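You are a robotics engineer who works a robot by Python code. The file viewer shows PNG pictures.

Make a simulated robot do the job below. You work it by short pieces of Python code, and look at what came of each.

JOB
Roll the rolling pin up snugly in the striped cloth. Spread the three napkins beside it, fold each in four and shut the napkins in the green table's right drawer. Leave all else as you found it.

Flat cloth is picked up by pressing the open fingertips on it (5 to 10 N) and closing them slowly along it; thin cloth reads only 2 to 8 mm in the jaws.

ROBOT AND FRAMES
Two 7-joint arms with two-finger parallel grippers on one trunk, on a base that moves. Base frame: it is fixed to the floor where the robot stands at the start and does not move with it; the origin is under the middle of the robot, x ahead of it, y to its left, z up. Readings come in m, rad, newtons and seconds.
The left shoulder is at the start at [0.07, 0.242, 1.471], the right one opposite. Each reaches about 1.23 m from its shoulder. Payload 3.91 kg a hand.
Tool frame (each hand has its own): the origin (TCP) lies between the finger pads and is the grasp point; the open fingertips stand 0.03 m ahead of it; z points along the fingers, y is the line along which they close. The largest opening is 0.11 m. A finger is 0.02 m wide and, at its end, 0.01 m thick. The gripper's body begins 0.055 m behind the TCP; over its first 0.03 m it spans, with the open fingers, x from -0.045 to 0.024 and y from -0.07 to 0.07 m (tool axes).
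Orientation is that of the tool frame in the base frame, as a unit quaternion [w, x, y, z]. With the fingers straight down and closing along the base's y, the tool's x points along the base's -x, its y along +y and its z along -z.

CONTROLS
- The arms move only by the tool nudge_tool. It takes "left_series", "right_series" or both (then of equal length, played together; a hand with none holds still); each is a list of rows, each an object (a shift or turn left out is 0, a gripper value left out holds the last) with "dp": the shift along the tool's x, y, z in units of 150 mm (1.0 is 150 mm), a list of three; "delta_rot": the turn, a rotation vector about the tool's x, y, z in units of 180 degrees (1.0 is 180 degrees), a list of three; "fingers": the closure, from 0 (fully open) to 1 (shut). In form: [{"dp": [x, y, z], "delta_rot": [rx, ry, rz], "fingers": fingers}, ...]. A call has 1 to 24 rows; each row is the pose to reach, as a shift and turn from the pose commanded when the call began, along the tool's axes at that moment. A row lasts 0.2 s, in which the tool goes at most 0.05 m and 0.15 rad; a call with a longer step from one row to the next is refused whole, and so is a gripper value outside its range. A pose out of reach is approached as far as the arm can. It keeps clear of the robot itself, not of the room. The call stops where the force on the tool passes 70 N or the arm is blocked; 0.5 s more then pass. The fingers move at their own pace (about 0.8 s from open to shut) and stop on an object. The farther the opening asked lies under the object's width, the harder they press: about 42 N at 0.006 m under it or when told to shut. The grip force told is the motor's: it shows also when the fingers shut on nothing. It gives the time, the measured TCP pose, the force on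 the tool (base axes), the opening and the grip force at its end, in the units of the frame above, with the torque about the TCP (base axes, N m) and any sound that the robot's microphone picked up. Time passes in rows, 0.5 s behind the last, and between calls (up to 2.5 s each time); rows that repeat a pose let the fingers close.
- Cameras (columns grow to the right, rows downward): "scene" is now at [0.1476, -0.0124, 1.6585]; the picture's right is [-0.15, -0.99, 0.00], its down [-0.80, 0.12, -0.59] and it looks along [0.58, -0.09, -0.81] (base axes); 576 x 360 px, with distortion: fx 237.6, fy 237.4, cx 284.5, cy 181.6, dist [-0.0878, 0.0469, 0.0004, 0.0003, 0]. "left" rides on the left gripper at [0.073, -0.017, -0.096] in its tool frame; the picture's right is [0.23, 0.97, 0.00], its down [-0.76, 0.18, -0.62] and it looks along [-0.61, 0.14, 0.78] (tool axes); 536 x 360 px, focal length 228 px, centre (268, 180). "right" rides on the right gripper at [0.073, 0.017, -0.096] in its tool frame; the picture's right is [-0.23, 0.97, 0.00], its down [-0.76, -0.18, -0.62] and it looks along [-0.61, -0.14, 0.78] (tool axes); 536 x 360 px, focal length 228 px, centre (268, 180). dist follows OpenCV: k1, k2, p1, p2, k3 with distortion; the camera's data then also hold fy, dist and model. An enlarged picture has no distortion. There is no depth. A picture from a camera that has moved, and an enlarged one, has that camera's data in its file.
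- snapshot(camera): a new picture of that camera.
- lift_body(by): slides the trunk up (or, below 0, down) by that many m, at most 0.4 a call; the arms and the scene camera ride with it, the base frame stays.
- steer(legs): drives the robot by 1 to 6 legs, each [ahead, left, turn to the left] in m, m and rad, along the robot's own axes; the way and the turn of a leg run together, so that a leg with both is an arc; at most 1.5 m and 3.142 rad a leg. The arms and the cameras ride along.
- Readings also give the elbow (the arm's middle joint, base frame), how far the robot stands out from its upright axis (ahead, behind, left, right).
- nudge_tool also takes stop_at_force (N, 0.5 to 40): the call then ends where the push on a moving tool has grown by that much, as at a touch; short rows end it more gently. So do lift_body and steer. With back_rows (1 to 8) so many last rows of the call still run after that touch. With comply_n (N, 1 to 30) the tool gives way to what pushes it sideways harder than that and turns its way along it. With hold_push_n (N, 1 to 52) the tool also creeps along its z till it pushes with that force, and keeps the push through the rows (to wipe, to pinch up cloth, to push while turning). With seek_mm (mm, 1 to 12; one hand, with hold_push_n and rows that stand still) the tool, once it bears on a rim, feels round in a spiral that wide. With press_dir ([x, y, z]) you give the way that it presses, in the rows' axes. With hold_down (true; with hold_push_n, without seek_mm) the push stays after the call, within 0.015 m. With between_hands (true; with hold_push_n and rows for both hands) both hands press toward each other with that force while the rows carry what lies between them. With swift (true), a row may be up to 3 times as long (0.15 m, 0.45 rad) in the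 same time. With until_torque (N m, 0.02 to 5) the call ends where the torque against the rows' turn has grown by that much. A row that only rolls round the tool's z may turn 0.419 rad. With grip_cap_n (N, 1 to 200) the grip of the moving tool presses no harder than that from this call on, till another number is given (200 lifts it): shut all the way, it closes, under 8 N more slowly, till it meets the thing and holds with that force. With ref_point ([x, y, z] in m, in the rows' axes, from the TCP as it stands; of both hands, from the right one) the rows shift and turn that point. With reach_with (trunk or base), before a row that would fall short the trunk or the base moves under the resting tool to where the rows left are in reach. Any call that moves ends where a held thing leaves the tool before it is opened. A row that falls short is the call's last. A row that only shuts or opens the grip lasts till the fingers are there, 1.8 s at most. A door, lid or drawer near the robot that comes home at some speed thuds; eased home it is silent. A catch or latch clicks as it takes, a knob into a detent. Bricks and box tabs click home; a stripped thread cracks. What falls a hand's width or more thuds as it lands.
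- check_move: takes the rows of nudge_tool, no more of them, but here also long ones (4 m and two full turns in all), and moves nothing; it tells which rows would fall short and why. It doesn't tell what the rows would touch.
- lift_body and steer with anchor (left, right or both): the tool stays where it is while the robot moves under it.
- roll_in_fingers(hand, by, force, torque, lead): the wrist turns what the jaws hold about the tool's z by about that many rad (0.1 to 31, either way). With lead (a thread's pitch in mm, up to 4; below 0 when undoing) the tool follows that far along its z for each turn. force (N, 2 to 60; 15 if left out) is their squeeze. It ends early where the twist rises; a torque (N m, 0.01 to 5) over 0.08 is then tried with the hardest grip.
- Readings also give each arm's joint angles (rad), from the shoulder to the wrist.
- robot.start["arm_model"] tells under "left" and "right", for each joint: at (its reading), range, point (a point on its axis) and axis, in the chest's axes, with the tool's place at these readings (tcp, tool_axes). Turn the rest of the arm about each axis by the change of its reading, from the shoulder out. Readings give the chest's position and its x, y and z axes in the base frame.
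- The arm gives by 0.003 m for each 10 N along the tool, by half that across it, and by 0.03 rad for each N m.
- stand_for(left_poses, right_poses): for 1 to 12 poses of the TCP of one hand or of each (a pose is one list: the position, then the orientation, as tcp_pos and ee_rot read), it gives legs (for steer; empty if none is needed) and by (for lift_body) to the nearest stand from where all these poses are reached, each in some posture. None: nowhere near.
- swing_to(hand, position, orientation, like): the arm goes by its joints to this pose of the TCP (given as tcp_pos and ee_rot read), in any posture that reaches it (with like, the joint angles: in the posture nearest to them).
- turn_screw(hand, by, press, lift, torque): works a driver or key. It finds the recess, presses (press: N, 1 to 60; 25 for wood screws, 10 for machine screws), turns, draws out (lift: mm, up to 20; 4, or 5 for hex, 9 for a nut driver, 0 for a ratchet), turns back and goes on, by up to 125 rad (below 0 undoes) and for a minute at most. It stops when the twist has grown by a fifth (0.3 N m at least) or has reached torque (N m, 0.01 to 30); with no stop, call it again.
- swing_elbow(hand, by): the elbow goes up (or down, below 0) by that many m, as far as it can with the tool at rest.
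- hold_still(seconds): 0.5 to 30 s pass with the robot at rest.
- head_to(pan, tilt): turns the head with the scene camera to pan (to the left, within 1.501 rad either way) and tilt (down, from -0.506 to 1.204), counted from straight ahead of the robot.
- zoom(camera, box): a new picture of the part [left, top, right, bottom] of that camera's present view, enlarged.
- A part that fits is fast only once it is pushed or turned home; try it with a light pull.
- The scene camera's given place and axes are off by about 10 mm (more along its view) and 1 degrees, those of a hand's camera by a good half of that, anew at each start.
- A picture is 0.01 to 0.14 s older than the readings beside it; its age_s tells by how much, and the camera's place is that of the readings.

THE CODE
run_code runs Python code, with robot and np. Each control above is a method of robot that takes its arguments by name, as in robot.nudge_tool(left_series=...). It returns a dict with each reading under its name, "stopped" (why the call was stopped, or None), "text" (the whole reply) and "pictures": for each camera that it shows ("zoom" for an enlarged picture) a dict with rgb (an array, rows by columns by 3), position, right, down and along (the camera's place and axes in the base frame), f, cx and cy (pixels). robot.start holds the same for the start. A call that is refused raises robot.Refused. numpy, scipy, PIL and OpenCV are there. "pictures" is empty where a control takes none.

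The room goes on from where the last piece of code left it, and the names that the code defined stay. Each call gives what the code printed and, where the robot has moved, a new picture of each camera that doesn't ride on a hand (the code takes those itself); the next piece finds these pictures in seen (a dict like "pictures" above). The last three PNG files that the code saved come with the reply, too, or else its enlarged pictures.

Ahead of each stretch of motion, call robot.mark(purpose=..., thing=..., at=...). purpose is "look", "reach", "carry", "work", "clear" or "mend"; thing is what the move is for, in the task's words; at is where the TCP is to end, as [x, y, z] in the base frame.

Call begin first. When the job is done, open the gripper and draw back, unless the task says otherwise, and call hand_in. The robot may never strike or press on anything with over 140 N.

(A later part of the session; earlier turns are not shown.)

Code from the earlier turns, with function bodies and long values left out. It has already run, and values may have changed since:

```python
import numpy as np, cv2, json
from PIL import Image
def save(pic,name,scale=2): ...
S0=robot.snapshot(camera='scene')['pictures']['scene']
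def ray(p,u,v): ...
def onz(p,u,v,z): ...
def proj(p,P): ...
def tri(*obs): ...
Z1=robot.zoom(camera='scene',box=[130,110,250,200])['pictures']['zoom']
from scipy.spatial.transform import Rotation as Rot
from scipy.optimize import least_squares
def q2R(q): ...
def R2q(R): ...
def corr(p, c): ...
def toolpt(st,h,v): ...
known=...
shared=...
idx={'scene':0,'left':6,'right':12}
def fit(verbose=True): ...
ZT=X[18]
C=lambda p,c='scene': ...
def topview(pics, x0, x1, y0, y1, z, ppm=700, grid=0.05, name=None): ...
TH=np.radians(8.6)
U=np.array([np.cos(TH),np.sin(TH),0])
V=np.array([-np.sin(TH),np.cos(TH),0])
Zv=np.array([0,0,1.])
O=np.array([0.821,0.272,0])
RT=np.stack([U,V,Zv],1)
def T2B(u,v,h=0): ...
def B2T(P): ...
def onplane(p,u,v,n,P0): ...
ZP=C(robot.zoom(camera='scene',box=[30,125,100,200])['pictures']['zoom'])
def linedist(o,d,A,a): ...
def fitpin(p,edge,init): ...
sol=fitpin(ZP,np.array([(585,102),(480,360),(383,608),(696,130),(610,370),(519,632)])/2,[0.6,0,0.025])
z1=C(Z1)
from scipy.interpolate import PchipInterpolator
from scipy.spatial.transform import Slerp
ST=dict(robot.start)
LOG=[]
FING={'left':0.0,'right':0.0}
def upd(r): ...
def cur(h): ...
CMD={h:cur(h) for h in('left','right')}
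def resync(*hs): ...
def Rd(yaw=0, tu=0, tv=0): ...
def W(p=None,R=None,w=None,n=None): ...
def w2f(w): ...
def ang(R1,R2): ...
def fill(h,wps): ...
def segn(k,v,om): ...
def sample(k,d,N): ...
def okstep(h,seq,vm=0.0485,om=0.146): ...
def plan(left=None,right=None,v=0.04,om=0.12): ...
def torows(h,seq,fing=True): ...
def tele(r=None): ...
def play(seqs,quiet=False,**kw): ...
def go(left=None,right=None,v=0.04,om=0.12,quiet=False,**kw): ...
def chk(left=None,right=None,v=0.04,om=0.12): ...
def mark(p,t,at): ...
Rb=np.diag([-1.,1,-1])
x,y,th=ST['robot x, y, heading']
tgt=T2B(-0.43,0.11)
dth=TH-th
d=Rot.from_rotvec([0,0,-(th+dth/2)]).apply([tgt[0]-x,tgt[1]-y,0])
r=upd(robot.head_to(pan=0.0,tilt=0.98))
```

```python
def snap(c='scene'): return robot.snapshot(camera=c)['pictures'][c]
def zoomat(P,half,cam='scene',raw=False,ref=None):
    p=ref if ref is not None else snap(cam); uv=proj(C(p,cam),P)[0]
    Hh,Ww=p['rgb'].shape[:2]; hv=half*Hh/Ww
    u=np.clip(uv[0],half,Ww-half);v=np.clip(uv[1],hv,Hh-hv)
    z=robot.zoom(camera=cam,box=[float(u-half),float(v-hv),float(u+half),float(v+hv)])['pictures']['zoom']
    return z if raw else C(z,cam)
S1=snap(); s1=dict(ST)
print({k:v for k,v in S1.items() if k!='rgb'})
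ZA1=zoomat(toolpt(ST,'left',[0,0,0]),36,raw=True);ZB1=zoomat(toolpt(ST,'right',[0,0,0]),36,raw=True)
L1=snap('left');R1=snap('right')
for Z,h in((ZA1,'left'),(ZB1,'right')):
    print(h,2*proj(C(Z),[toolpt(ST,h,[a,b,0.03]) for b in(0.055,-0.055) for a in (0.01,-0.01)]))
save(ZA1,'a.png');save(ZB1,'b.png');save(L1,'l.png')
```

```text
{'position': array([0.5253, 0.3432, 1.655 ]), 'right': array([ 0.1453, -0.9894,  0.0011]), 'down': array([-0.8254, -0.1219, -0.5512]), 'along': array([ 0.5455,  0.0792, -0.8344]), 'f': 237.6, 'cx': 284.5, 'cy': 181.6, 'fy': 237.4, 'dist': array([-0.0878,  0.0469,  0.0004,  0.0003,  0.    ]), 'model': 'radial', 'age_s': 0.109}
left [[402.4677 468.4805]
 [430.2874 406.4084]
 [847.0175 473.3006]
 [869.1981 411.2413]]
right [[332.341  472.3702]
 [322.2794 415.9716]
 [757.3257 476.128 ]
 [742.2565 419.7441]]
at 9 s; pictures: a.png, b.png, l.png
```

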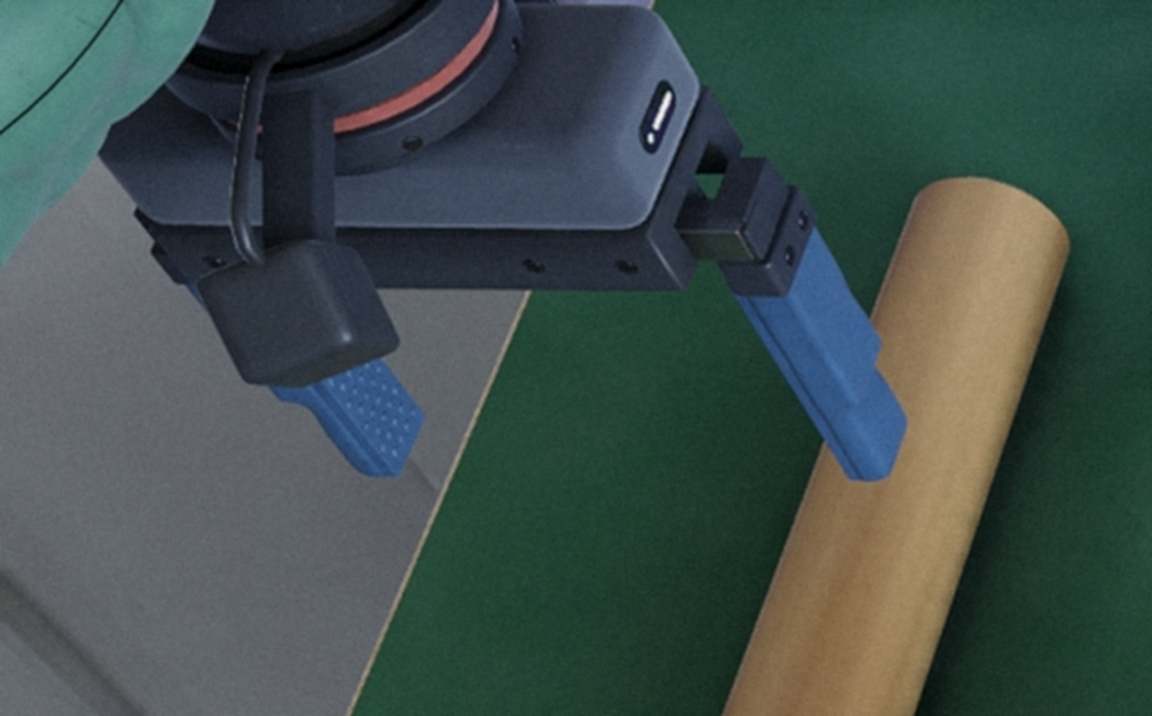

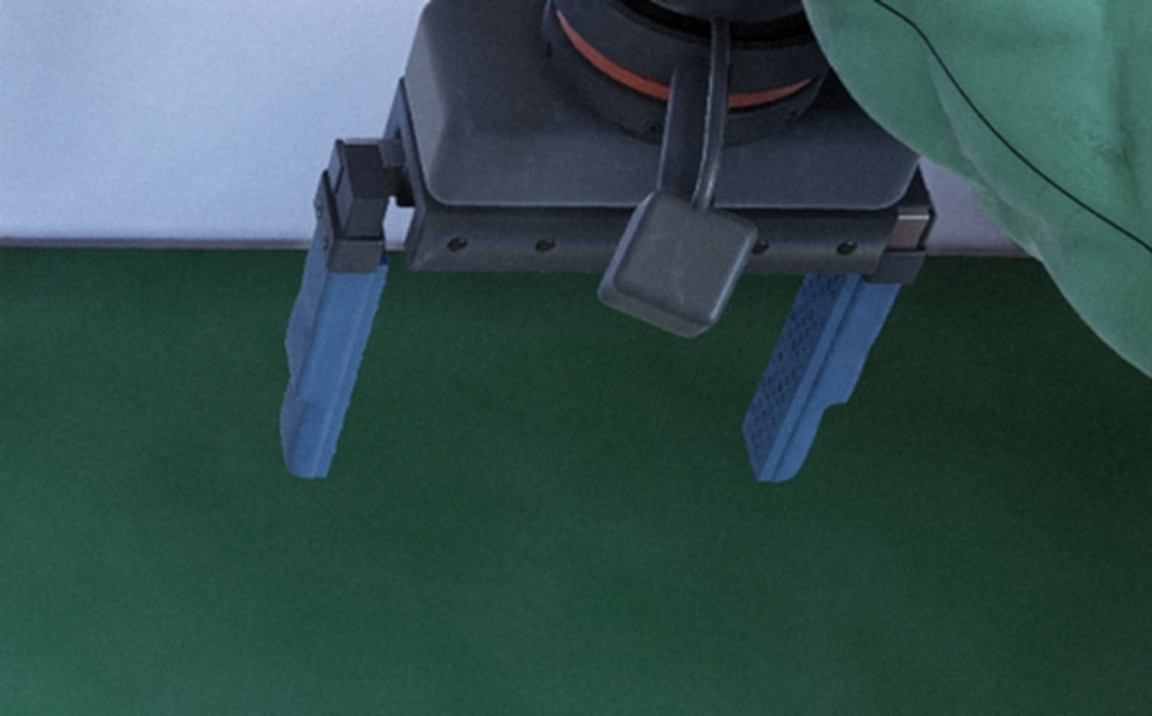

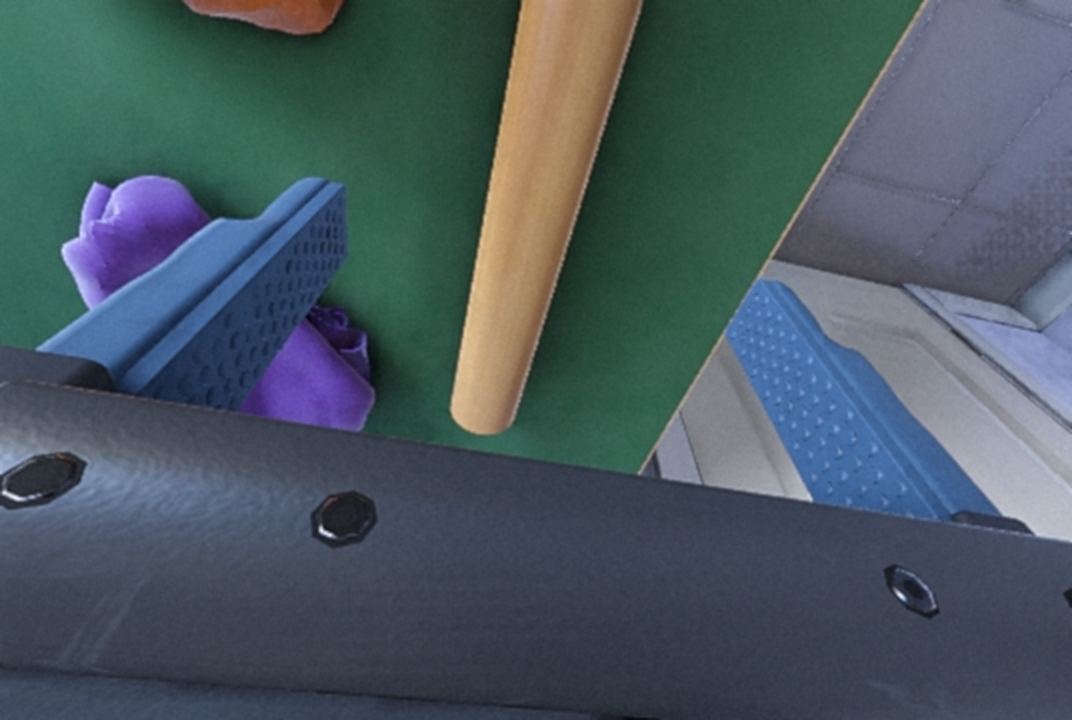

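```python
known+=[('scene',ZA1,400/2,474/2,toolpt(s1,'left',[0.01,0.055,0.03])),('scene',ZA1,425/2,415/2,toolpt(s1,'left',[-0.01,0.055,0.03])),
('scene',ZA1,847/2,478/2,toolpt(s1,'left',[0.01,-0.055,0.03])),('scene',ZB1,326/2,477/2,toolpt(s1,'right',[0.01,0.055,0.03])),
('scene',ZB1,757/2,480/2,toolpt(s1,'right',[0.01,-0.055,0.03])),('scene',ZB1,742/2,427/2,toolpt(s1,'right',[-0.01,-0.055,0.03]))]
def tview(pics,u0,u1,v0,v1,h=0.002,ppm=1500,grid=0.05,name=None,gain=1.0,marks=None):
    H=int((u1-u0)*ppm);Wd=int((v1-v0)*ppm)
    us=u1-(np.arange(H)+.5)/ppm; vs=v1-(np.arange(Wd)+.5)/ppm
    Ug,Vg=np.meshgrid(us,vs,indexing='ij')
    P=O+Ug.reshape(-1,1)*U+Vg.reshape(-1,1)*V+Zv*(ZT+h)
    out=np.zeros((H,Wd,3),np.uint8)
    for p in pics:
        uv=proj(p,P).reshape(H,Wd,2).astype(np.float32);im=np.asarray(p['rgb']).astype(np.uint8)
        dep=((P-p['position'])@p['along']).reshape(H,Wd)
        m=(uv[...,0]>=0)&(uv[...,0]<=im.shape[1]-1)&(uv[...,1]>=0)&(uv[...,1]<=im.shape[0]-1)&(dep>0)
        out[m]=cv2.remap(im,uv[...,0],uv[...,1],cv2.INTER_CUBIC)[m]
    raw=out.copy()
    out=(255*(out/255.)**(1/gain)).astype(np.uint8)
    if grid:
        ov=out.copy();ua=np.arange(np.ceil(u0/grid-1e-6)*grid,u1,grid);va=np.arange(np.ceil(v0/grid-1e-6)*grid,v1,grid)
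        for x in ua: r=int(round((u1-x)*ppm)); cv2.line(ov,(0,r),(Wd,r),(255,255,255),1)
        for y in va: c=int(round((v1-y)*ppm)); cv2.line(ov,(c,0),(c,H),(255,255,255),1)
        out=cv2.addWeighted(ov,0.18,out,0.82,0)
        k=1 if ppm*grid>=48 else 2
        for x in ua:
            if round(x/grid)%k==0: cv2.putText(out,'%.2f'%x,(2,int((u1-x)*ppm)+4),cv2.FONT_HERSHEY_SIMPLEX,0.42,(255,255,0),1,cv2.LINE_AA)
        for y in va:
            if round(y/grid)%k==0: cv2.putText(out,'%.2f'%y,(int((v1-y)*ppm)-16,12),cv2.FONT_HERSHEY_SIMPLEX,0.42,(255,255,0),1,cv2.LINE_AA)
    for m in marks or []: cv2.circle(out,(int((v1-m[1])*ppm),int((u1-m[0])*ppm)),4,(0,255,255),1,cv2.LINE_AA)
    if name: Image.fromarray(out).save(name)
    return raw
def zoomreg(u0,u1,v0,v1,h0=0,h1=0.03,raw=False,ref=None):
    p=ref if ref is not None else snap()
    uv=proj(C(p),[T2B(a,b,c) for a in(u0,u1) for b in(v0,v1) for c in(h0,h1)])
    lo=np.maximum(uv.min(0),0);hi=np.minimum(uv.max(0),[576,360])
    z=robot.zoom(camera='scene',box=[float(lo[0]),float(lo[1]),float(hi[0]),float(hi[1])])['pictures']['zoom']
    return z if raw else C(z)
ZC1=zoomreg(0.02,0.38,-0.25,0.25,raw=True);save(ZC1,'a.png')
tview([C(S1)]+[zoomreg(-0.02,0.65,a,a+0.55) for a in(-0.78,-0.27,0.24)],-0.05,0.68,-0.8,0.8,ppm=850,name='top.png',gain=1.2)
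```

```text
at 9 s; pictures: a.png, top.png
```

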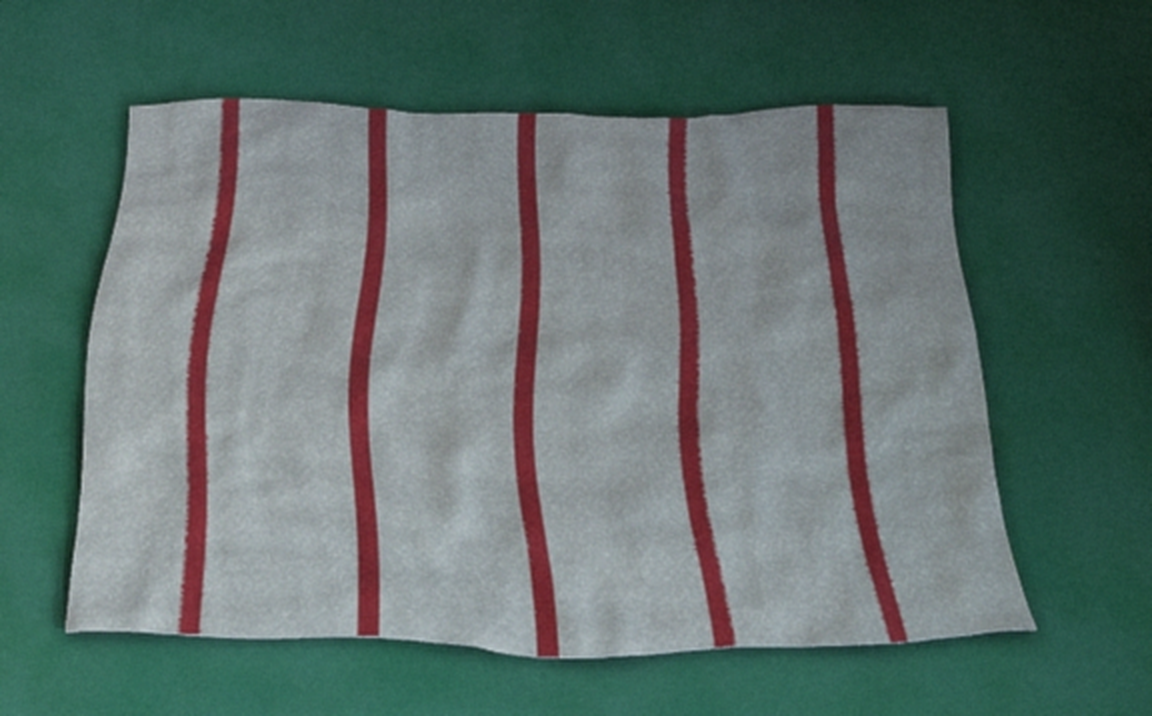

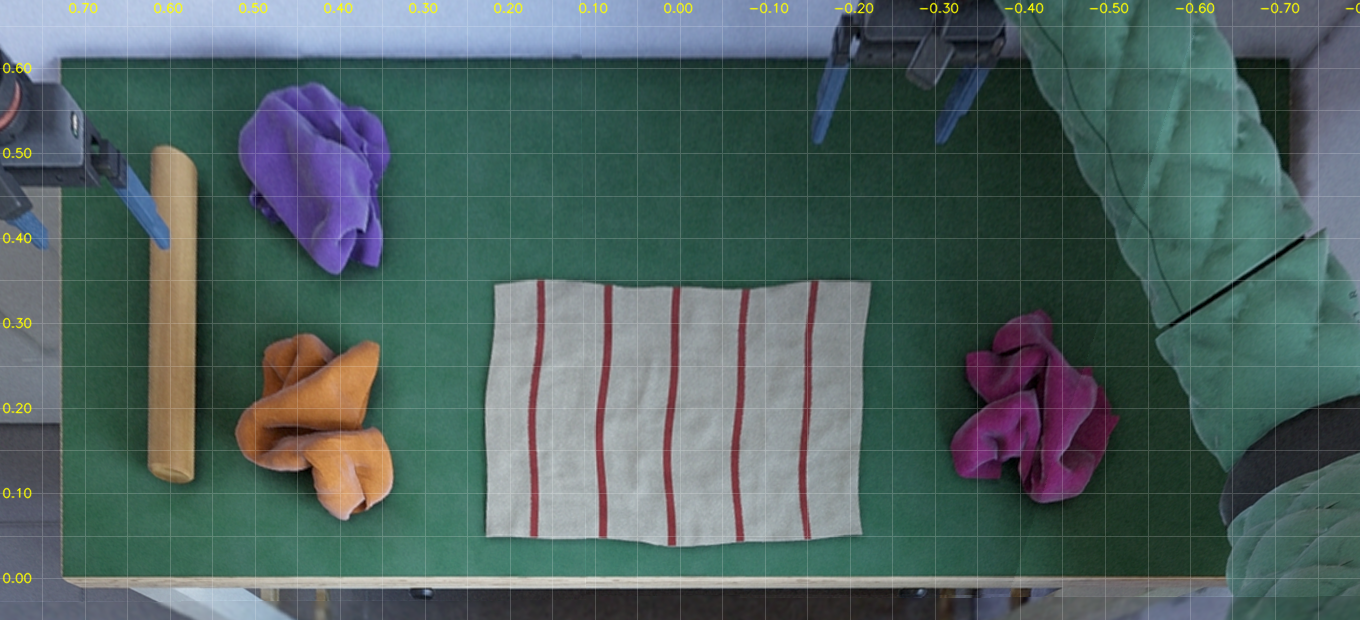

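```python
shared[0][0].append(('scene',ZC1,33,316)); shared[1][0].append(('scene',ZC1,184,317.5)); shared[2][0].append(('scene',ZC1,274,328)); shared[3][0].append(('scene',ZC1,449.5,320.5))
shared+=[([('scene',Z1,489,218),('scene',ZC1,518.5,315)],0.002),([('scene',Z1,457,62),('scene',ZC1,473.5,54)],0.002)]
X=fit(False);CAL={c:X[i:i+6] for c,i in idx.items()};ZT=X[18];print(X[:18].reshape(3,6),ZT)
for n,uv in dict(nl=(33,316),nr=(518.5,315),fr=(473.5,54),fl=(65,53.5)).items(): print(n,B2T(onz(C(ZC1),*uv,ZT+0.002)))
# shelf edge
o0,d0=ray(C(S0),200,1);o1,d1=ray(C(S1),290,38)
a0,a1=B2T(o0),B2T(o1);e0,e1=RT.T@d0,RT.T@d1
t=np.linalg.solve(np.array([[e0[0],-e1[0]],[e0[2],-e1[2]]]),[a1[0]-a0[0],a1[2]-a0[2]]);print('shelf',a0+t[0]*e0,a1+t[1]*e1)
sol=fitpin(C(L1,'left'),np.array([(521,5),(485,220),(453,400),(640,5),(575,220),(518,410)])/2,[0.6,0,0.025]); print(sol.x,sol.fun)
ZP1=zoomreg(0.08,0.5,0.5,0.66);save(ZP1,'a.png')
```

```text
[[ 0.0065 -0.0146  0.0026  0.0096  0.0095 -0.0098]
 [-0.0046  0.0052  0.0195 -0.0092 -0.0082 -0.0075]
 [-0.0028 -0.0001 -0.0081 -0.009  -0.0098  0.0057]] 0.8213013154089662
nl [0.0488 0.2269 0.002 ]
nr [ 0.0515 -0.216   0.002 ]
fr [ 0.347  -0.2263  0.002 ]
fl [0.3436 0.2168 0.002 ]
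shelf [ 0.3122 -0.201   0.58  ] [0.3122 0.0907 0.58  ]
[ 0.5838 -0.0074  0.0224] [ 0.0001 -0.0003  0.0002 -0.     -0.0001  0.0001]
at 9 s; pictures: a.png
```

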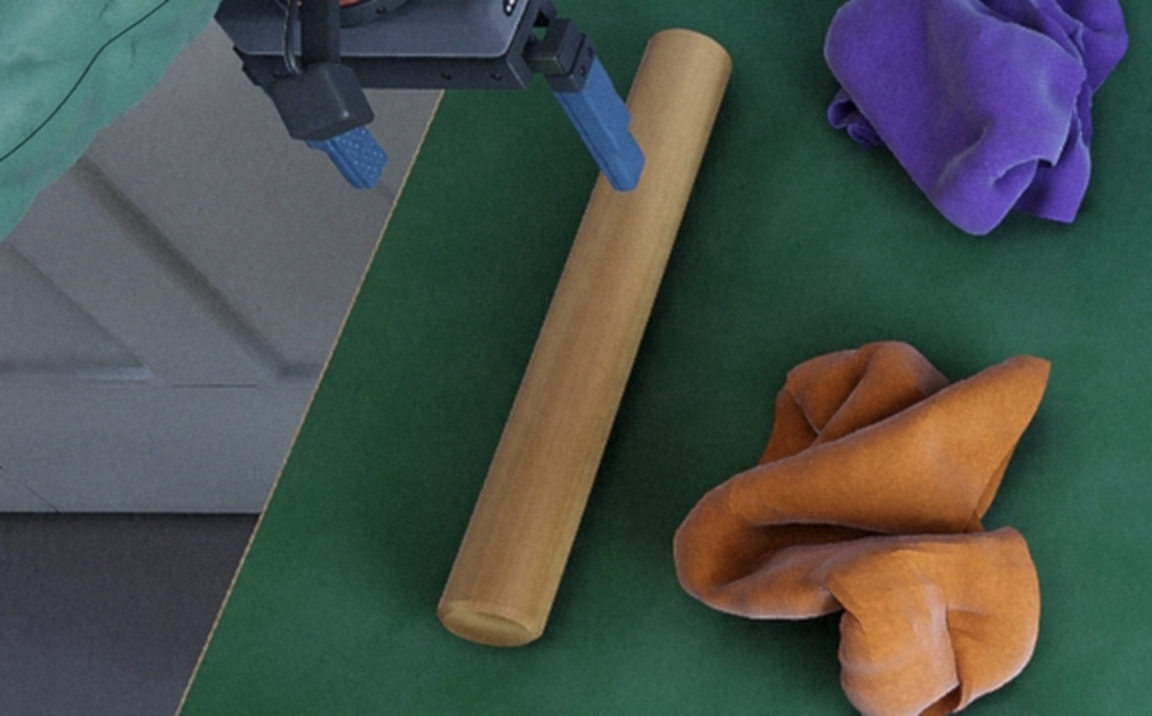

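```python
resync()
mark('reach','rolling pin',T2B(0.289,0.584,0.039))
r=go(left=[W(T2B(0.289,0.584,0.09),Rd(-0.4),0.085,n=5),W(T2B(0.289,0.584,0.039),w=0.08,n=5)],
     right=[W(T2B(0.22,-0.24,0.165),Rd(0),0.08,n=5),W(T2B(0.08,-0.29,0.15),w=0.05,n=5)])
r=go(left=[W(w=0.036,n=3)])
print(r['text'])
```

```text
l T [0.2898 0.5843 0.0394] F [ 0.1 -0.   0. ] w 0.0806 g 0.0 elb [-0.19  0.73  0.3 ] q [ 0.35  0.81 -0.55  1.55  0.86 -1.49  0.35]
  r T [ 0.0803 -0.2903  0.1492] F [-0.1  0.   0.1] w 0.05 g 0.1 elb [-0.29 -0.62  0.43] q [ 0.15  1.18 -0.64  2.17  0.98 -1.44  0.8 ]
  l T [0.2895 0.5838 0.0397] F [-0.2 -1.2  0.9] w 0.0443 g 36.2 elb [-0.19  0.73  0.3 ] q [ 0.35  0.81 -0.55  1.55  0.86 -1.49  0.35]
  r T [ 0.0803 -0.2905  0.1491] F [-0.1 -0.1  0.2] w 0.05 g 0.0 elb [-0.29 -0.62  0.43] q [ 0.15  1.18 -0.64  2.17  0.98 -1.44  0.8 ]
clock: 13.4
left_tcp_pos: [1.02, 0.8925, 0.861]
left_ee_rot: [0.001, -0.072, 0.997, -0.001]
left_contact_force: [0.0, -1.2, 0.9]
left_mean force: [0.18, -0.45, 0.15]
left_wrist_torque: [-0.05, 0.03, -0.01]
left_gripper_width: 0.0443
left_grasp_force: 36.2
left_joint angles: [0.349, 0.808, -0.552, 1.552, 0.862, -1.487, 0.354]
left_elbow: [0.522, 0.968, 1.118]
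right_tcp_pos: [0.9438, -0.0032, 0.9704]
right_ee_rot: [0.0, -0.074, 0.997, 0.0]
right_contact_force: [-0.1, -0.1, 0.2]
right_mean force: [0.01, 0.0, 0.13]
right_wrist_torque: [0.01, -0.01, 0.0]
right_gripper_width: 0.05
right_grasp_force: 0.0
right_joint angles: [0.154, 1.176, -0.637, 2.173, 0.977, -1.435, 0.799]
right_elbow: [0.624, -0.385, 1.25]
left joints allow a turn about the tool's z of: [3.491, -3.665]
trunk travel left (down, up): [-0.916, 0.024]
robot x, y, heading: [0.3829, 0.3202, 0.147]
stands out: [0.76, 0.27, 0.72, 0.83]
chest position: [0.3925, 0.3209, 1.4707]
chest axes: [[0.9891, 0.147, -0.0061], [-0.147, 0.9891, 0.0006], [0.0061, 0.0003, 1.0]]
head pan, tilt: [-0.002, 0.979]
at 13 s; pictures: scene
```

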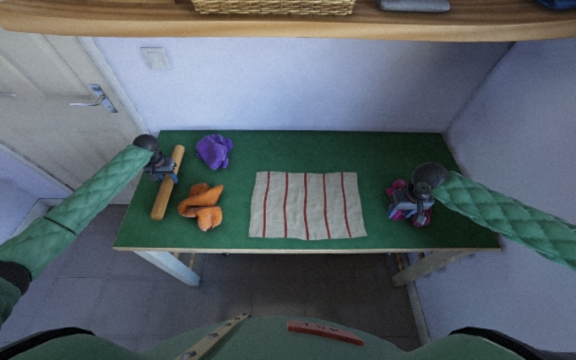

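```python
mark('carry','rolling pin',T2B(0.177,0.001,0.042))
wp=[W(T2B(0.285,0.575,0.125),Rd(-3),n=4),W(T2B(0.24,0.36,0.155),Rd(-45),n=7),W(T2B(0.180,0.04,0.11),Rd(-89),n=9),W(T2B(0.177,0.001,0.052),Rd(-90),n=4)]
chk(left=wp)
r=go(left=wp)
r=go(left=[W(T2B(0.177,0.001,0.036),n=4)],stop_at_force=3)
```

```text
26 rows; every row is in reach
  l T [0.1782 0.0005 0.0523] F [ 0.2 -0.  -3.9] w 0.0443 g 36.5 elb [-0.03  0.46  0.23] q [ 0.63  0.26 -1.21  1.68  0.67 -1.66 -0.37]
  r T [ 0.0807 -0.2905  0.1489] F [ 0.1 -0.   0.4] w 0.05 g 0.1 elb [-0.29 -0.62  0.43] q [ 0.16  1.17 -0.64  2.18  0.97 -1.44  0.8 ]
  l T [0.1786 0.001  0.0405] F [ 0.   0.1 -3.6] w 0.0443 g 36.5 elb [-0.03  0.46  0.23] q [ 0.62  0.26 -1.22  1.67  0.66 -1.64 -0.38]
  r T [ 0.0812 -0.2906  0.1487] F [ 0.4 -0.2  0.2] w 0.05 g 0.1 elb [-0.29 -0.62  0.43] q [ 0.16  1.17 -0.64  2.18  0.97 -1.44  0.8 ]
  STOPPED: stopped in row 4 (left hand): the force on the tool changed by as much as was asked; the commanded pose now lies on the row's line, as far along as the tool got
at 22 s; pictures: scene
```

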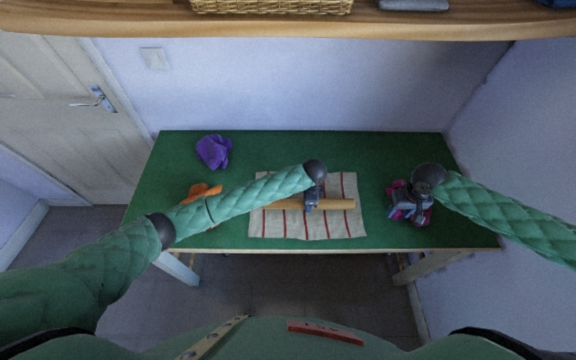

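```python
z=zoomreg(0.0,0.38,-0.27,0.27)
tview([z],0.0,0.38,-0.27,0.27,h=0.024,ppm=1800,name='top.png')
save(snap('left'),'l.png',1.5)
```

```text
at 22 s; pictures: top.png, l.png
```

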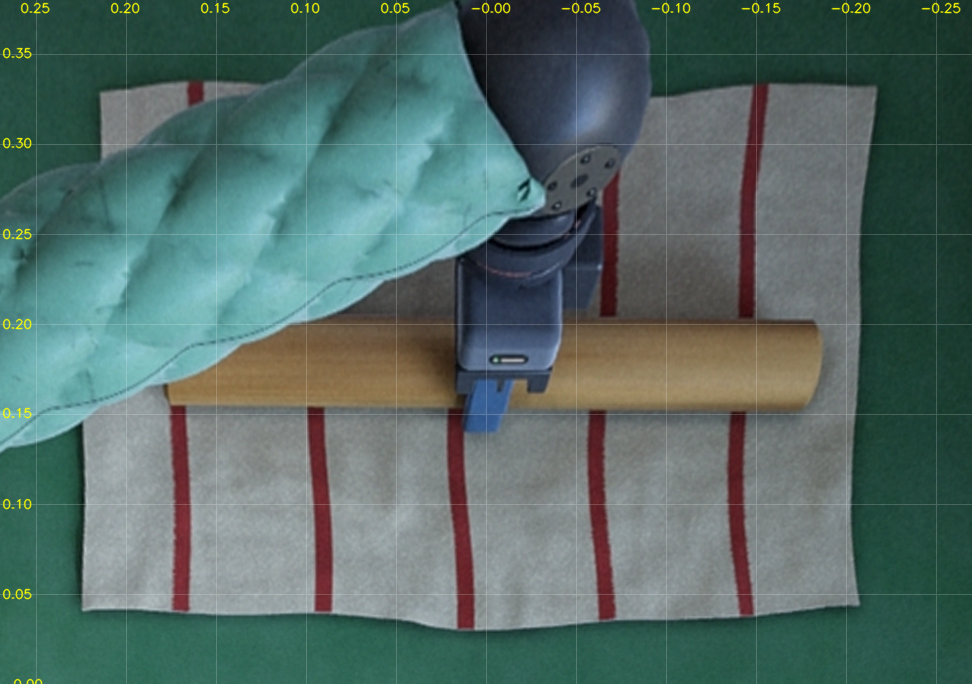

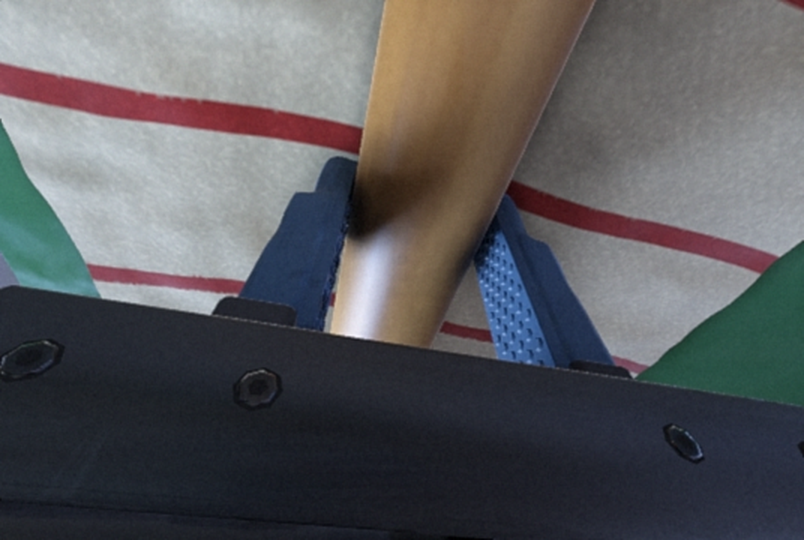

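```python
mark('clear','rolling pin',T2B(0.17,0.01,0.10))
go(left=[W(T2B(0.1785,0.001,0.0395),w=0.066,n=3)],quiet=True)
mark('reach','striped cloth',T2B(0.056,0.12,0.036))
r=go(left=[W(T2B(0.178,0.003,0.095),Rd(-90),n=4),W(T2B(0.09,0.10,0.10),Rd(-20),0.05,n=10),W(T2B(0.056,0.12,0.06),Rd(0),0.046,n=4),W(T2B(0.056,0.12,0.037),n=3)],
     right=[W(T2B(0.076,-0.27,0.145),n=4),W(T2B(0.06,-0.15,0.10),Rd(0),0.046,n=10),W(T2B(0.055,-0.11,0.06),n=4),W(T2B(0.055,-0.11,0.037),n=3)])
save(snap('left'),'l.png',1.5);save(snap('right'),'r.png',1.5)
```

```text
l T [0.0549 0.1195 0.0377] F [ 0.3 -0.1 -0.1] w 0.0472 g 0.1 elb [-0.26  0.51  0.14] q [ 0.14  0.33 -0.83  2.    0.33 -1.82  0.92]
  r T [ 0.0558 -0.1097  0.0365] F [0.  0.1 0.4] w 0.0472 g 0.0 elb [-0.26 -0.5   0.27] q [ 0.19  0.8  -0.85  2.1   0.65 -1.56  0.95]
at 28 s; pictures: scene, l.png, r.png
```

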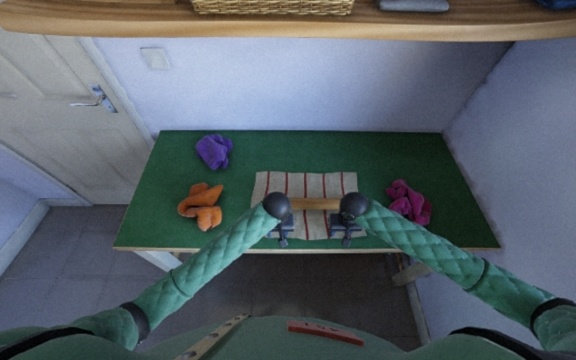

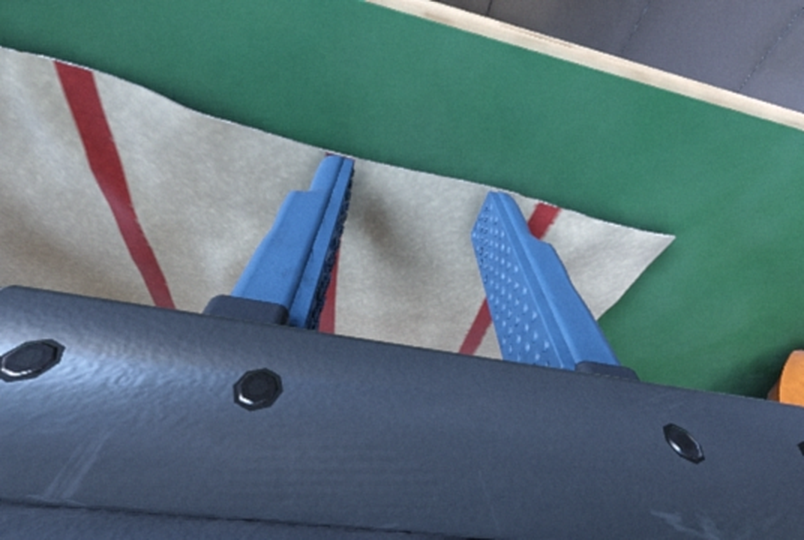

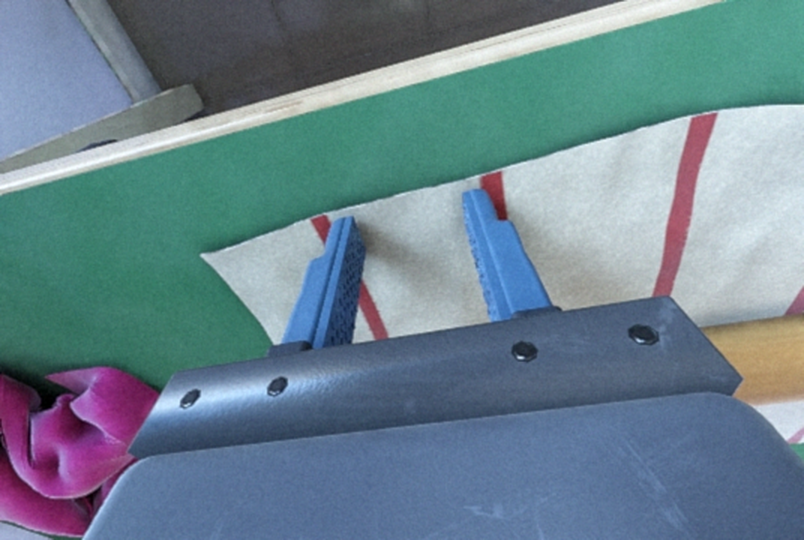

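```python
def pinch(hands,N=7,pre=5,step=0.006,post=2):
    seqs={}
    n=max(int(np.ceil(0.11*(1-FING[h])/step)) for h in hands)
    for h in hands:
        p,R=CMD[h];f0=FING[h]
        fs=[f0]*pre+list(np.linspace(f0,1,n+1)[1:])+[1.0]*post
        seqs[h]=[(p,R,f) for f in fs]
    return play(seqs,hold_push_n=N)
mark('work','striped cloth',T2B(0.056,0.12,0.03))
r=pinch(['left','right']);print(r['text'][:300])
save(snap('left'),'l.png',1.5);save(snap('right'),'r.png',1.5)
```

```text
l T [0.0559 0.1189 0.0323] F [ 2.5 -2.8  7.4] w 0.005 g 4.2 elb [-0.26  0.51  0.14] q [ 0.14  0.33 -0.83  1.98  0.33 -1.81  0.92]
  r T [ 0.0563 -0.109   0.0322] F [-0.1  2.1  6.6] w 0.0043 g 4.7 elb [-0.26 -0.5   0.26] q [ 0.19  0.8  -0.85  2.09  0.65 -1.55  0.94]
clock: 35.9
left_tcp_pos: [0.8585, 0.3979, 0.8536]
left_ee_rot: [0.001, -0.076, 0.997, -0.001]
left_contact_force: [2.9, -2.4, 7.4]
left_mean force: [1.9, -1.33, 6.71]
left_wrist_torque: [-0.06, -0.09, -0.01]
left_gripper_width: 0.005
left_grasp_force: 4.2
left_joint angles: [0.138, 0.332, -0.831, 1
at 36 s; pictures: scene, l.png, r.png
```

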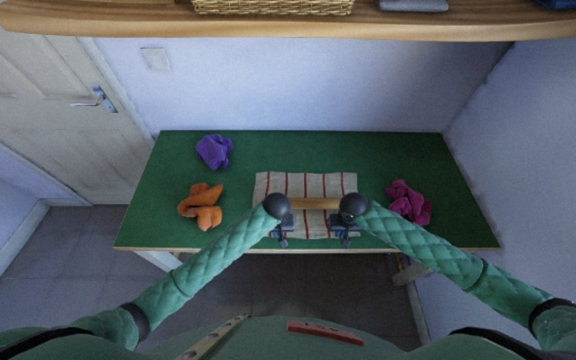

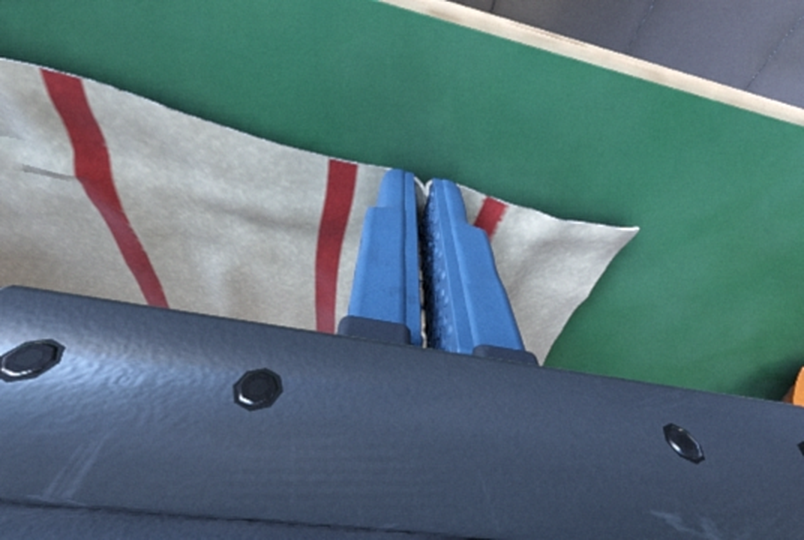

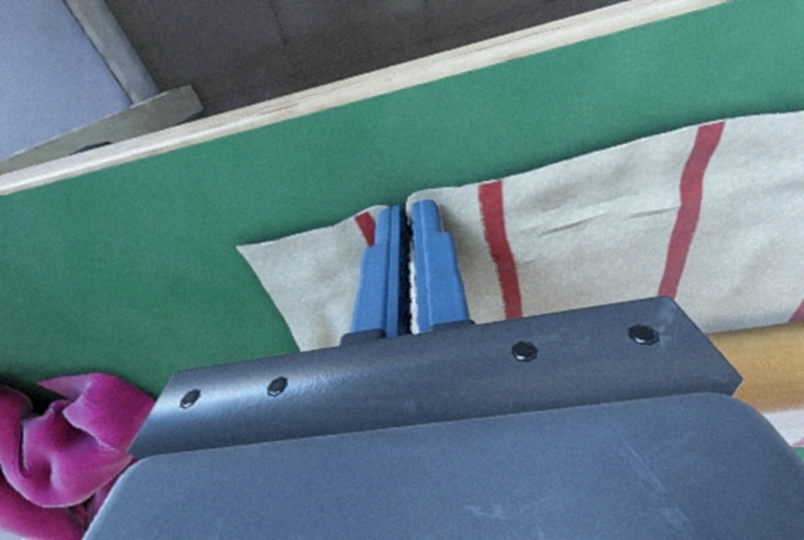

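```python
def tip(u,v,h,R): return T2B(u,v,h)-0.03*R[:,2]
def WT(u,v,h,R,w=None,n=None): return W(tip(u,v,h,R),R,w,n)
prof=[(0.062,0.028,-3,0.008,4),(0.088,0.066,-10,0.014,3),(0.128,0.087,-18,0.016,3),(0.168,0.086,-26,0.016,3),(0.197,0.068,-32,0.016,3),(0.214,0.052,-35,0.016,3)]
wl=[WT(u,0.119-d,h,Rd(0,t),n=n) for u,h,t,d,n in prof]
wr=[WT(u,-0.109+d,h,Rd(0,t),n=n) for u,h,t,d,n in prof]
chk(left=wl,right=wr)
```

```text
19 rows; every row is in reach
at 36 s; pictures: scene
```

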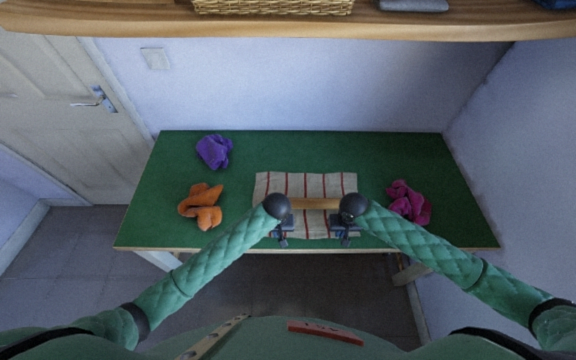

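```python
mark('work','striped cloth',wl[-1]['p'])
r=go(left=wl,right=wr)
z=zoomreg(0.03,0.38,-0.27,0.27);save(z,'a.png')
save(snap('left'),'l.png',1.5);save(snap('right'),'r.png',1.5)
```

```text
l T [0.2328 0.1033 0.0754] F [1.4 0.5 6.5] w 0.0022 g 41.9 elb [0.03 0.5  0.29] q [ 0.79  0.33 -1.2   1.42  1.35 -1.85  1.03]
  r T [ 0.2315 -0.094   0.0755] F [ 1.2 -0.5  3.9] w 0.0022 g 42.5 elb [-0.02 -0.43  0.35] q [ 0.83  0.66 -1.26  1.54  1.44 -1.78  0.85]
at 41 s; pictures: scene, a.png, l.png, r.png
```

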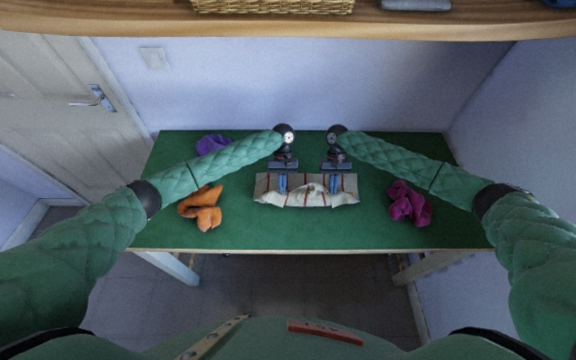

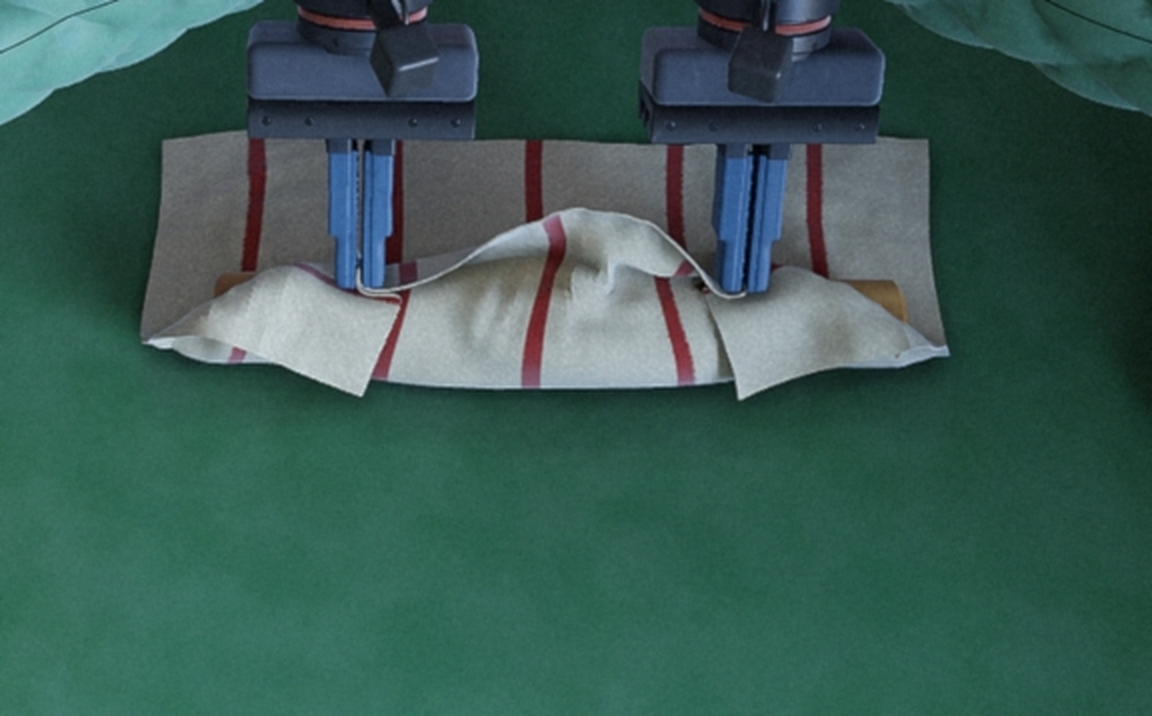

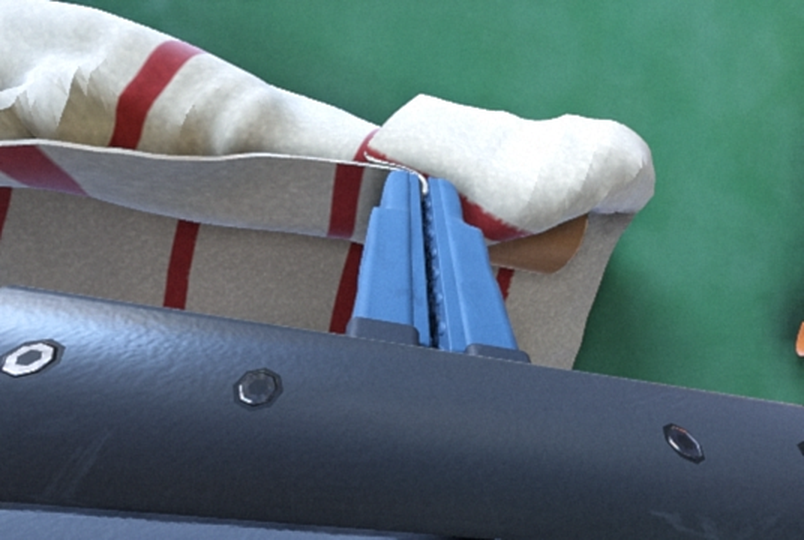

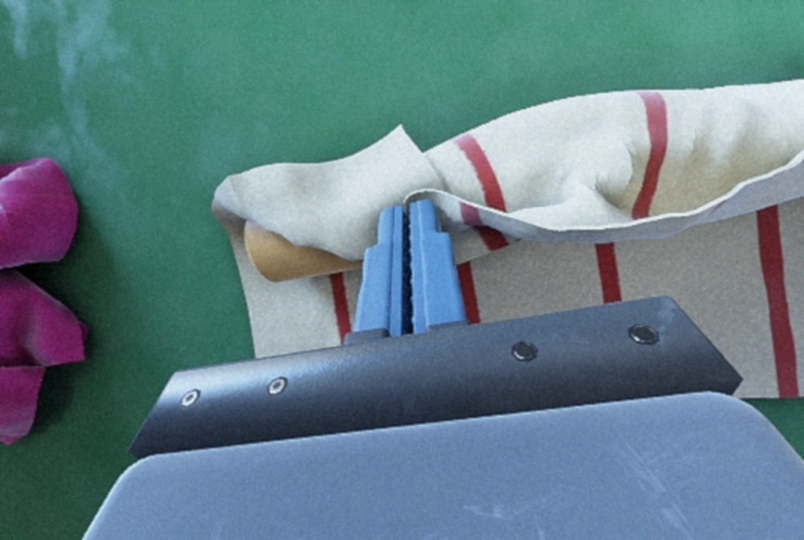

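```python
Lc=C(snap('left'),'left');Rc=C(snap('right'),'right')
def T3(*o):
    X,e=tri(*o);return np.round(B2T(X),4),e
print('Lcorner',T3((z,181,198.5),(Lc,421/1.5,95/1.5)))
print('Rcorner',T3((z,370,200.5),(Rc,402/1.5,124/1.5)))
print('mid edge',T3((z,276,108),(Rc,0+800/1.5,158/1.5)), T3((z,276,108),(Lc,20/1.5,146/1.5)))
za=zoomreg(0.12,0.27,0.02,0.25,0,0.06);zb=zoomreg(0.12,0.27,-0.25,-0.02,0,0.06)
save(za,'a.png');save(zb,'b.png')
tview([z],0.1,0.38,-0.27,0.27,h=0.024,ppm=1800,name='top.png')
```

```text
Lcorner (array([0.1649, 0.1014, 0.017 ]), [0.0001, 0.0001])
Rcorner (array([ 0.1609, -0.0923,  0.0222]), [0.0004, 0.0004])
mid edge (array([0.2204, 0.0087, 0.1043]), [0.0007, 0.0007]) (array([0.2294, 0.0074, 0.0871]), [0.0019, 0.0019])
at 41 s; pictures: a.png, b.png, top.png
```

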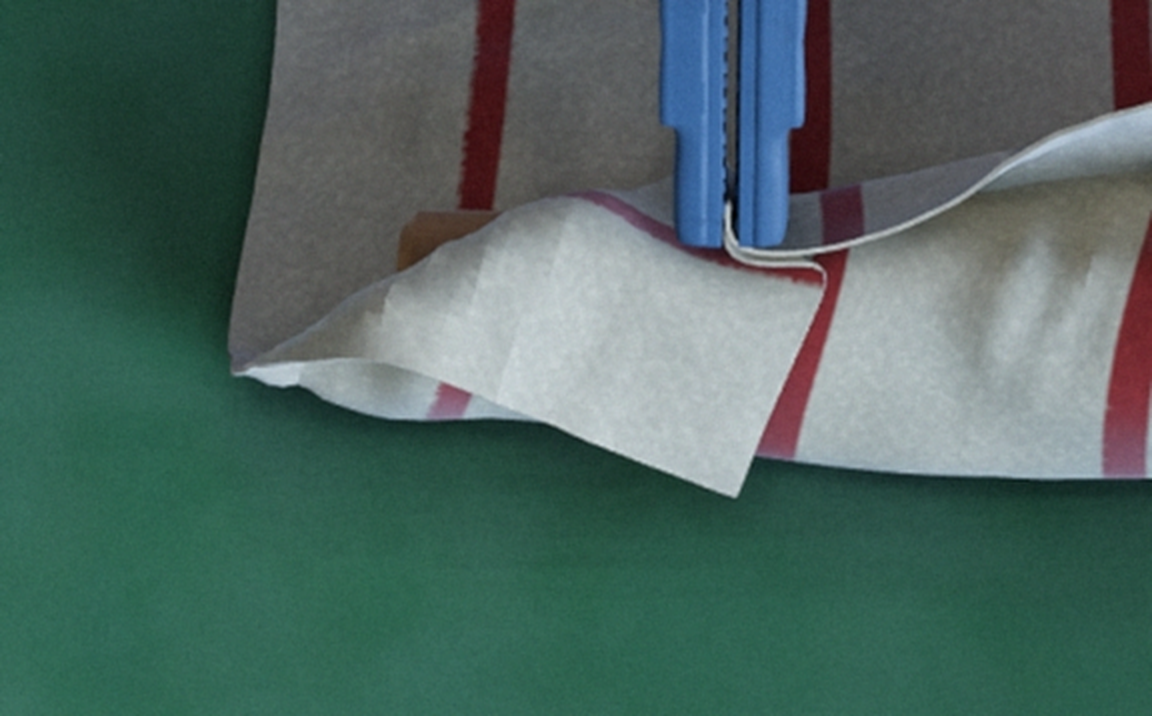

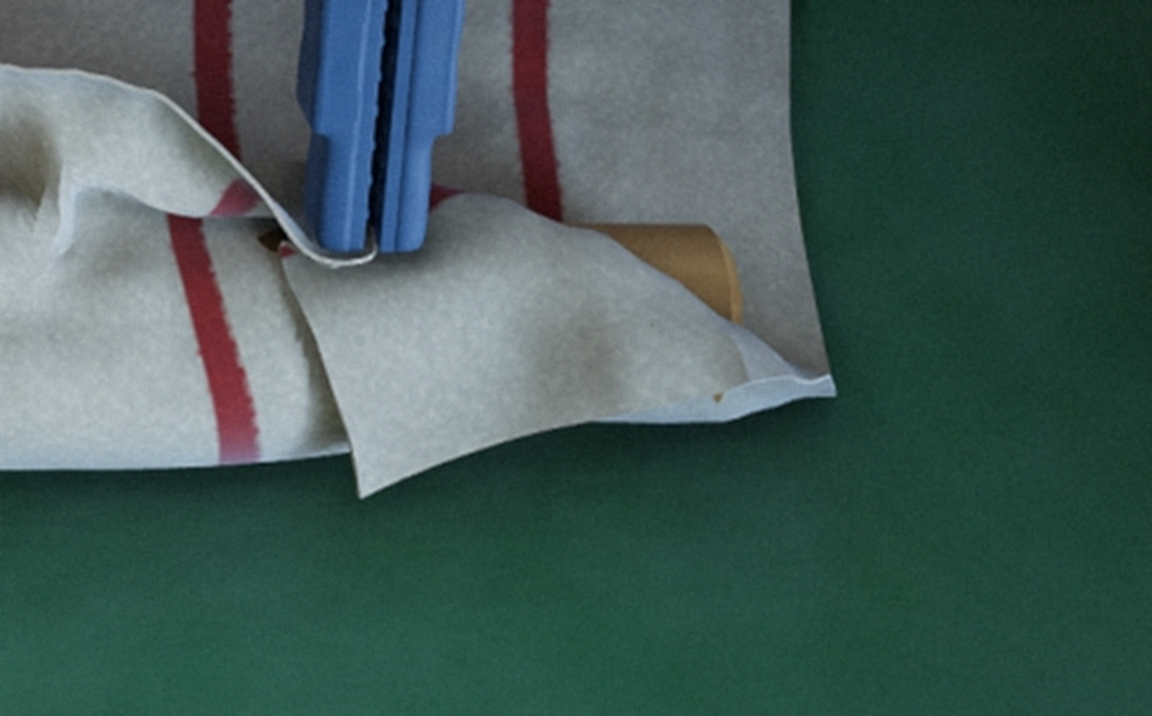

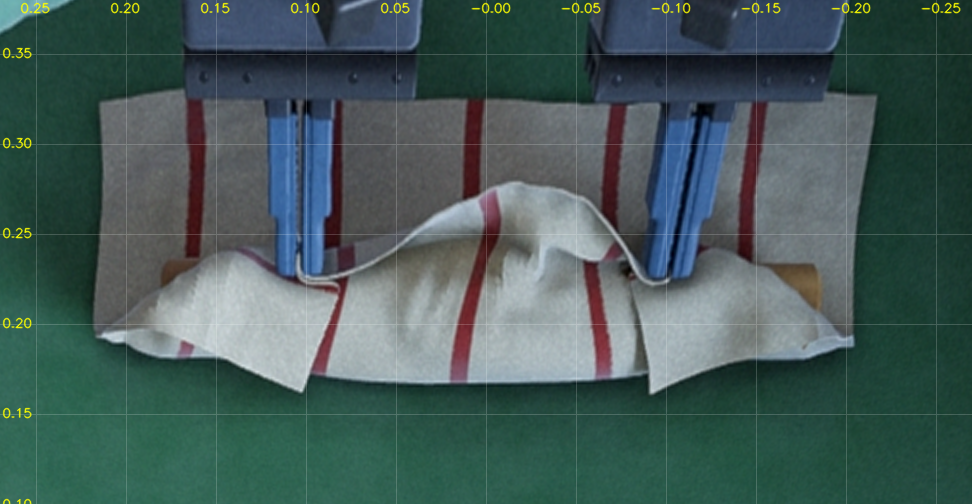

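```python
mark('mend','striped cloth',tip(0.16,0.115,0.075,Rd(0,0)))
r=go(left=[WT(0.216,0.103,0.056,Rd(0,-35),0.03,n=3),WT(0.21,0.105,0.088,Rd(0,-22),0.045,n=3),WT(0.16,0.115,0.08,Rd(0,0),0.05,n=5)])
z=zoomreg(0.08,0.33,-0.25,0.27);save(z,'a.png')
Lc=C(snap('left'),'left');save(Lc,'l.png',2)
```

```text
l T [0.1599 0.1151 0.107 ] F [ 0.3 -0.1  0. ] w 0.0486 g 0.1 elb [0.01 0.59 0.32] q [ 0.82  0.52 -1.39  1.92  0.88 -1.58  1.34]
  r T [ 0.2306 -0.0939  0.0755] F [ 0.8 -0.3  3.5] w 0.0022 g 42.1 elb [-0.02 -0.43  0.35] q [ 0.83  0.66 -1.26  1.54  1.44 -1.78  0.84]
at 43 s; pictures: scene, a.png, l.png
```

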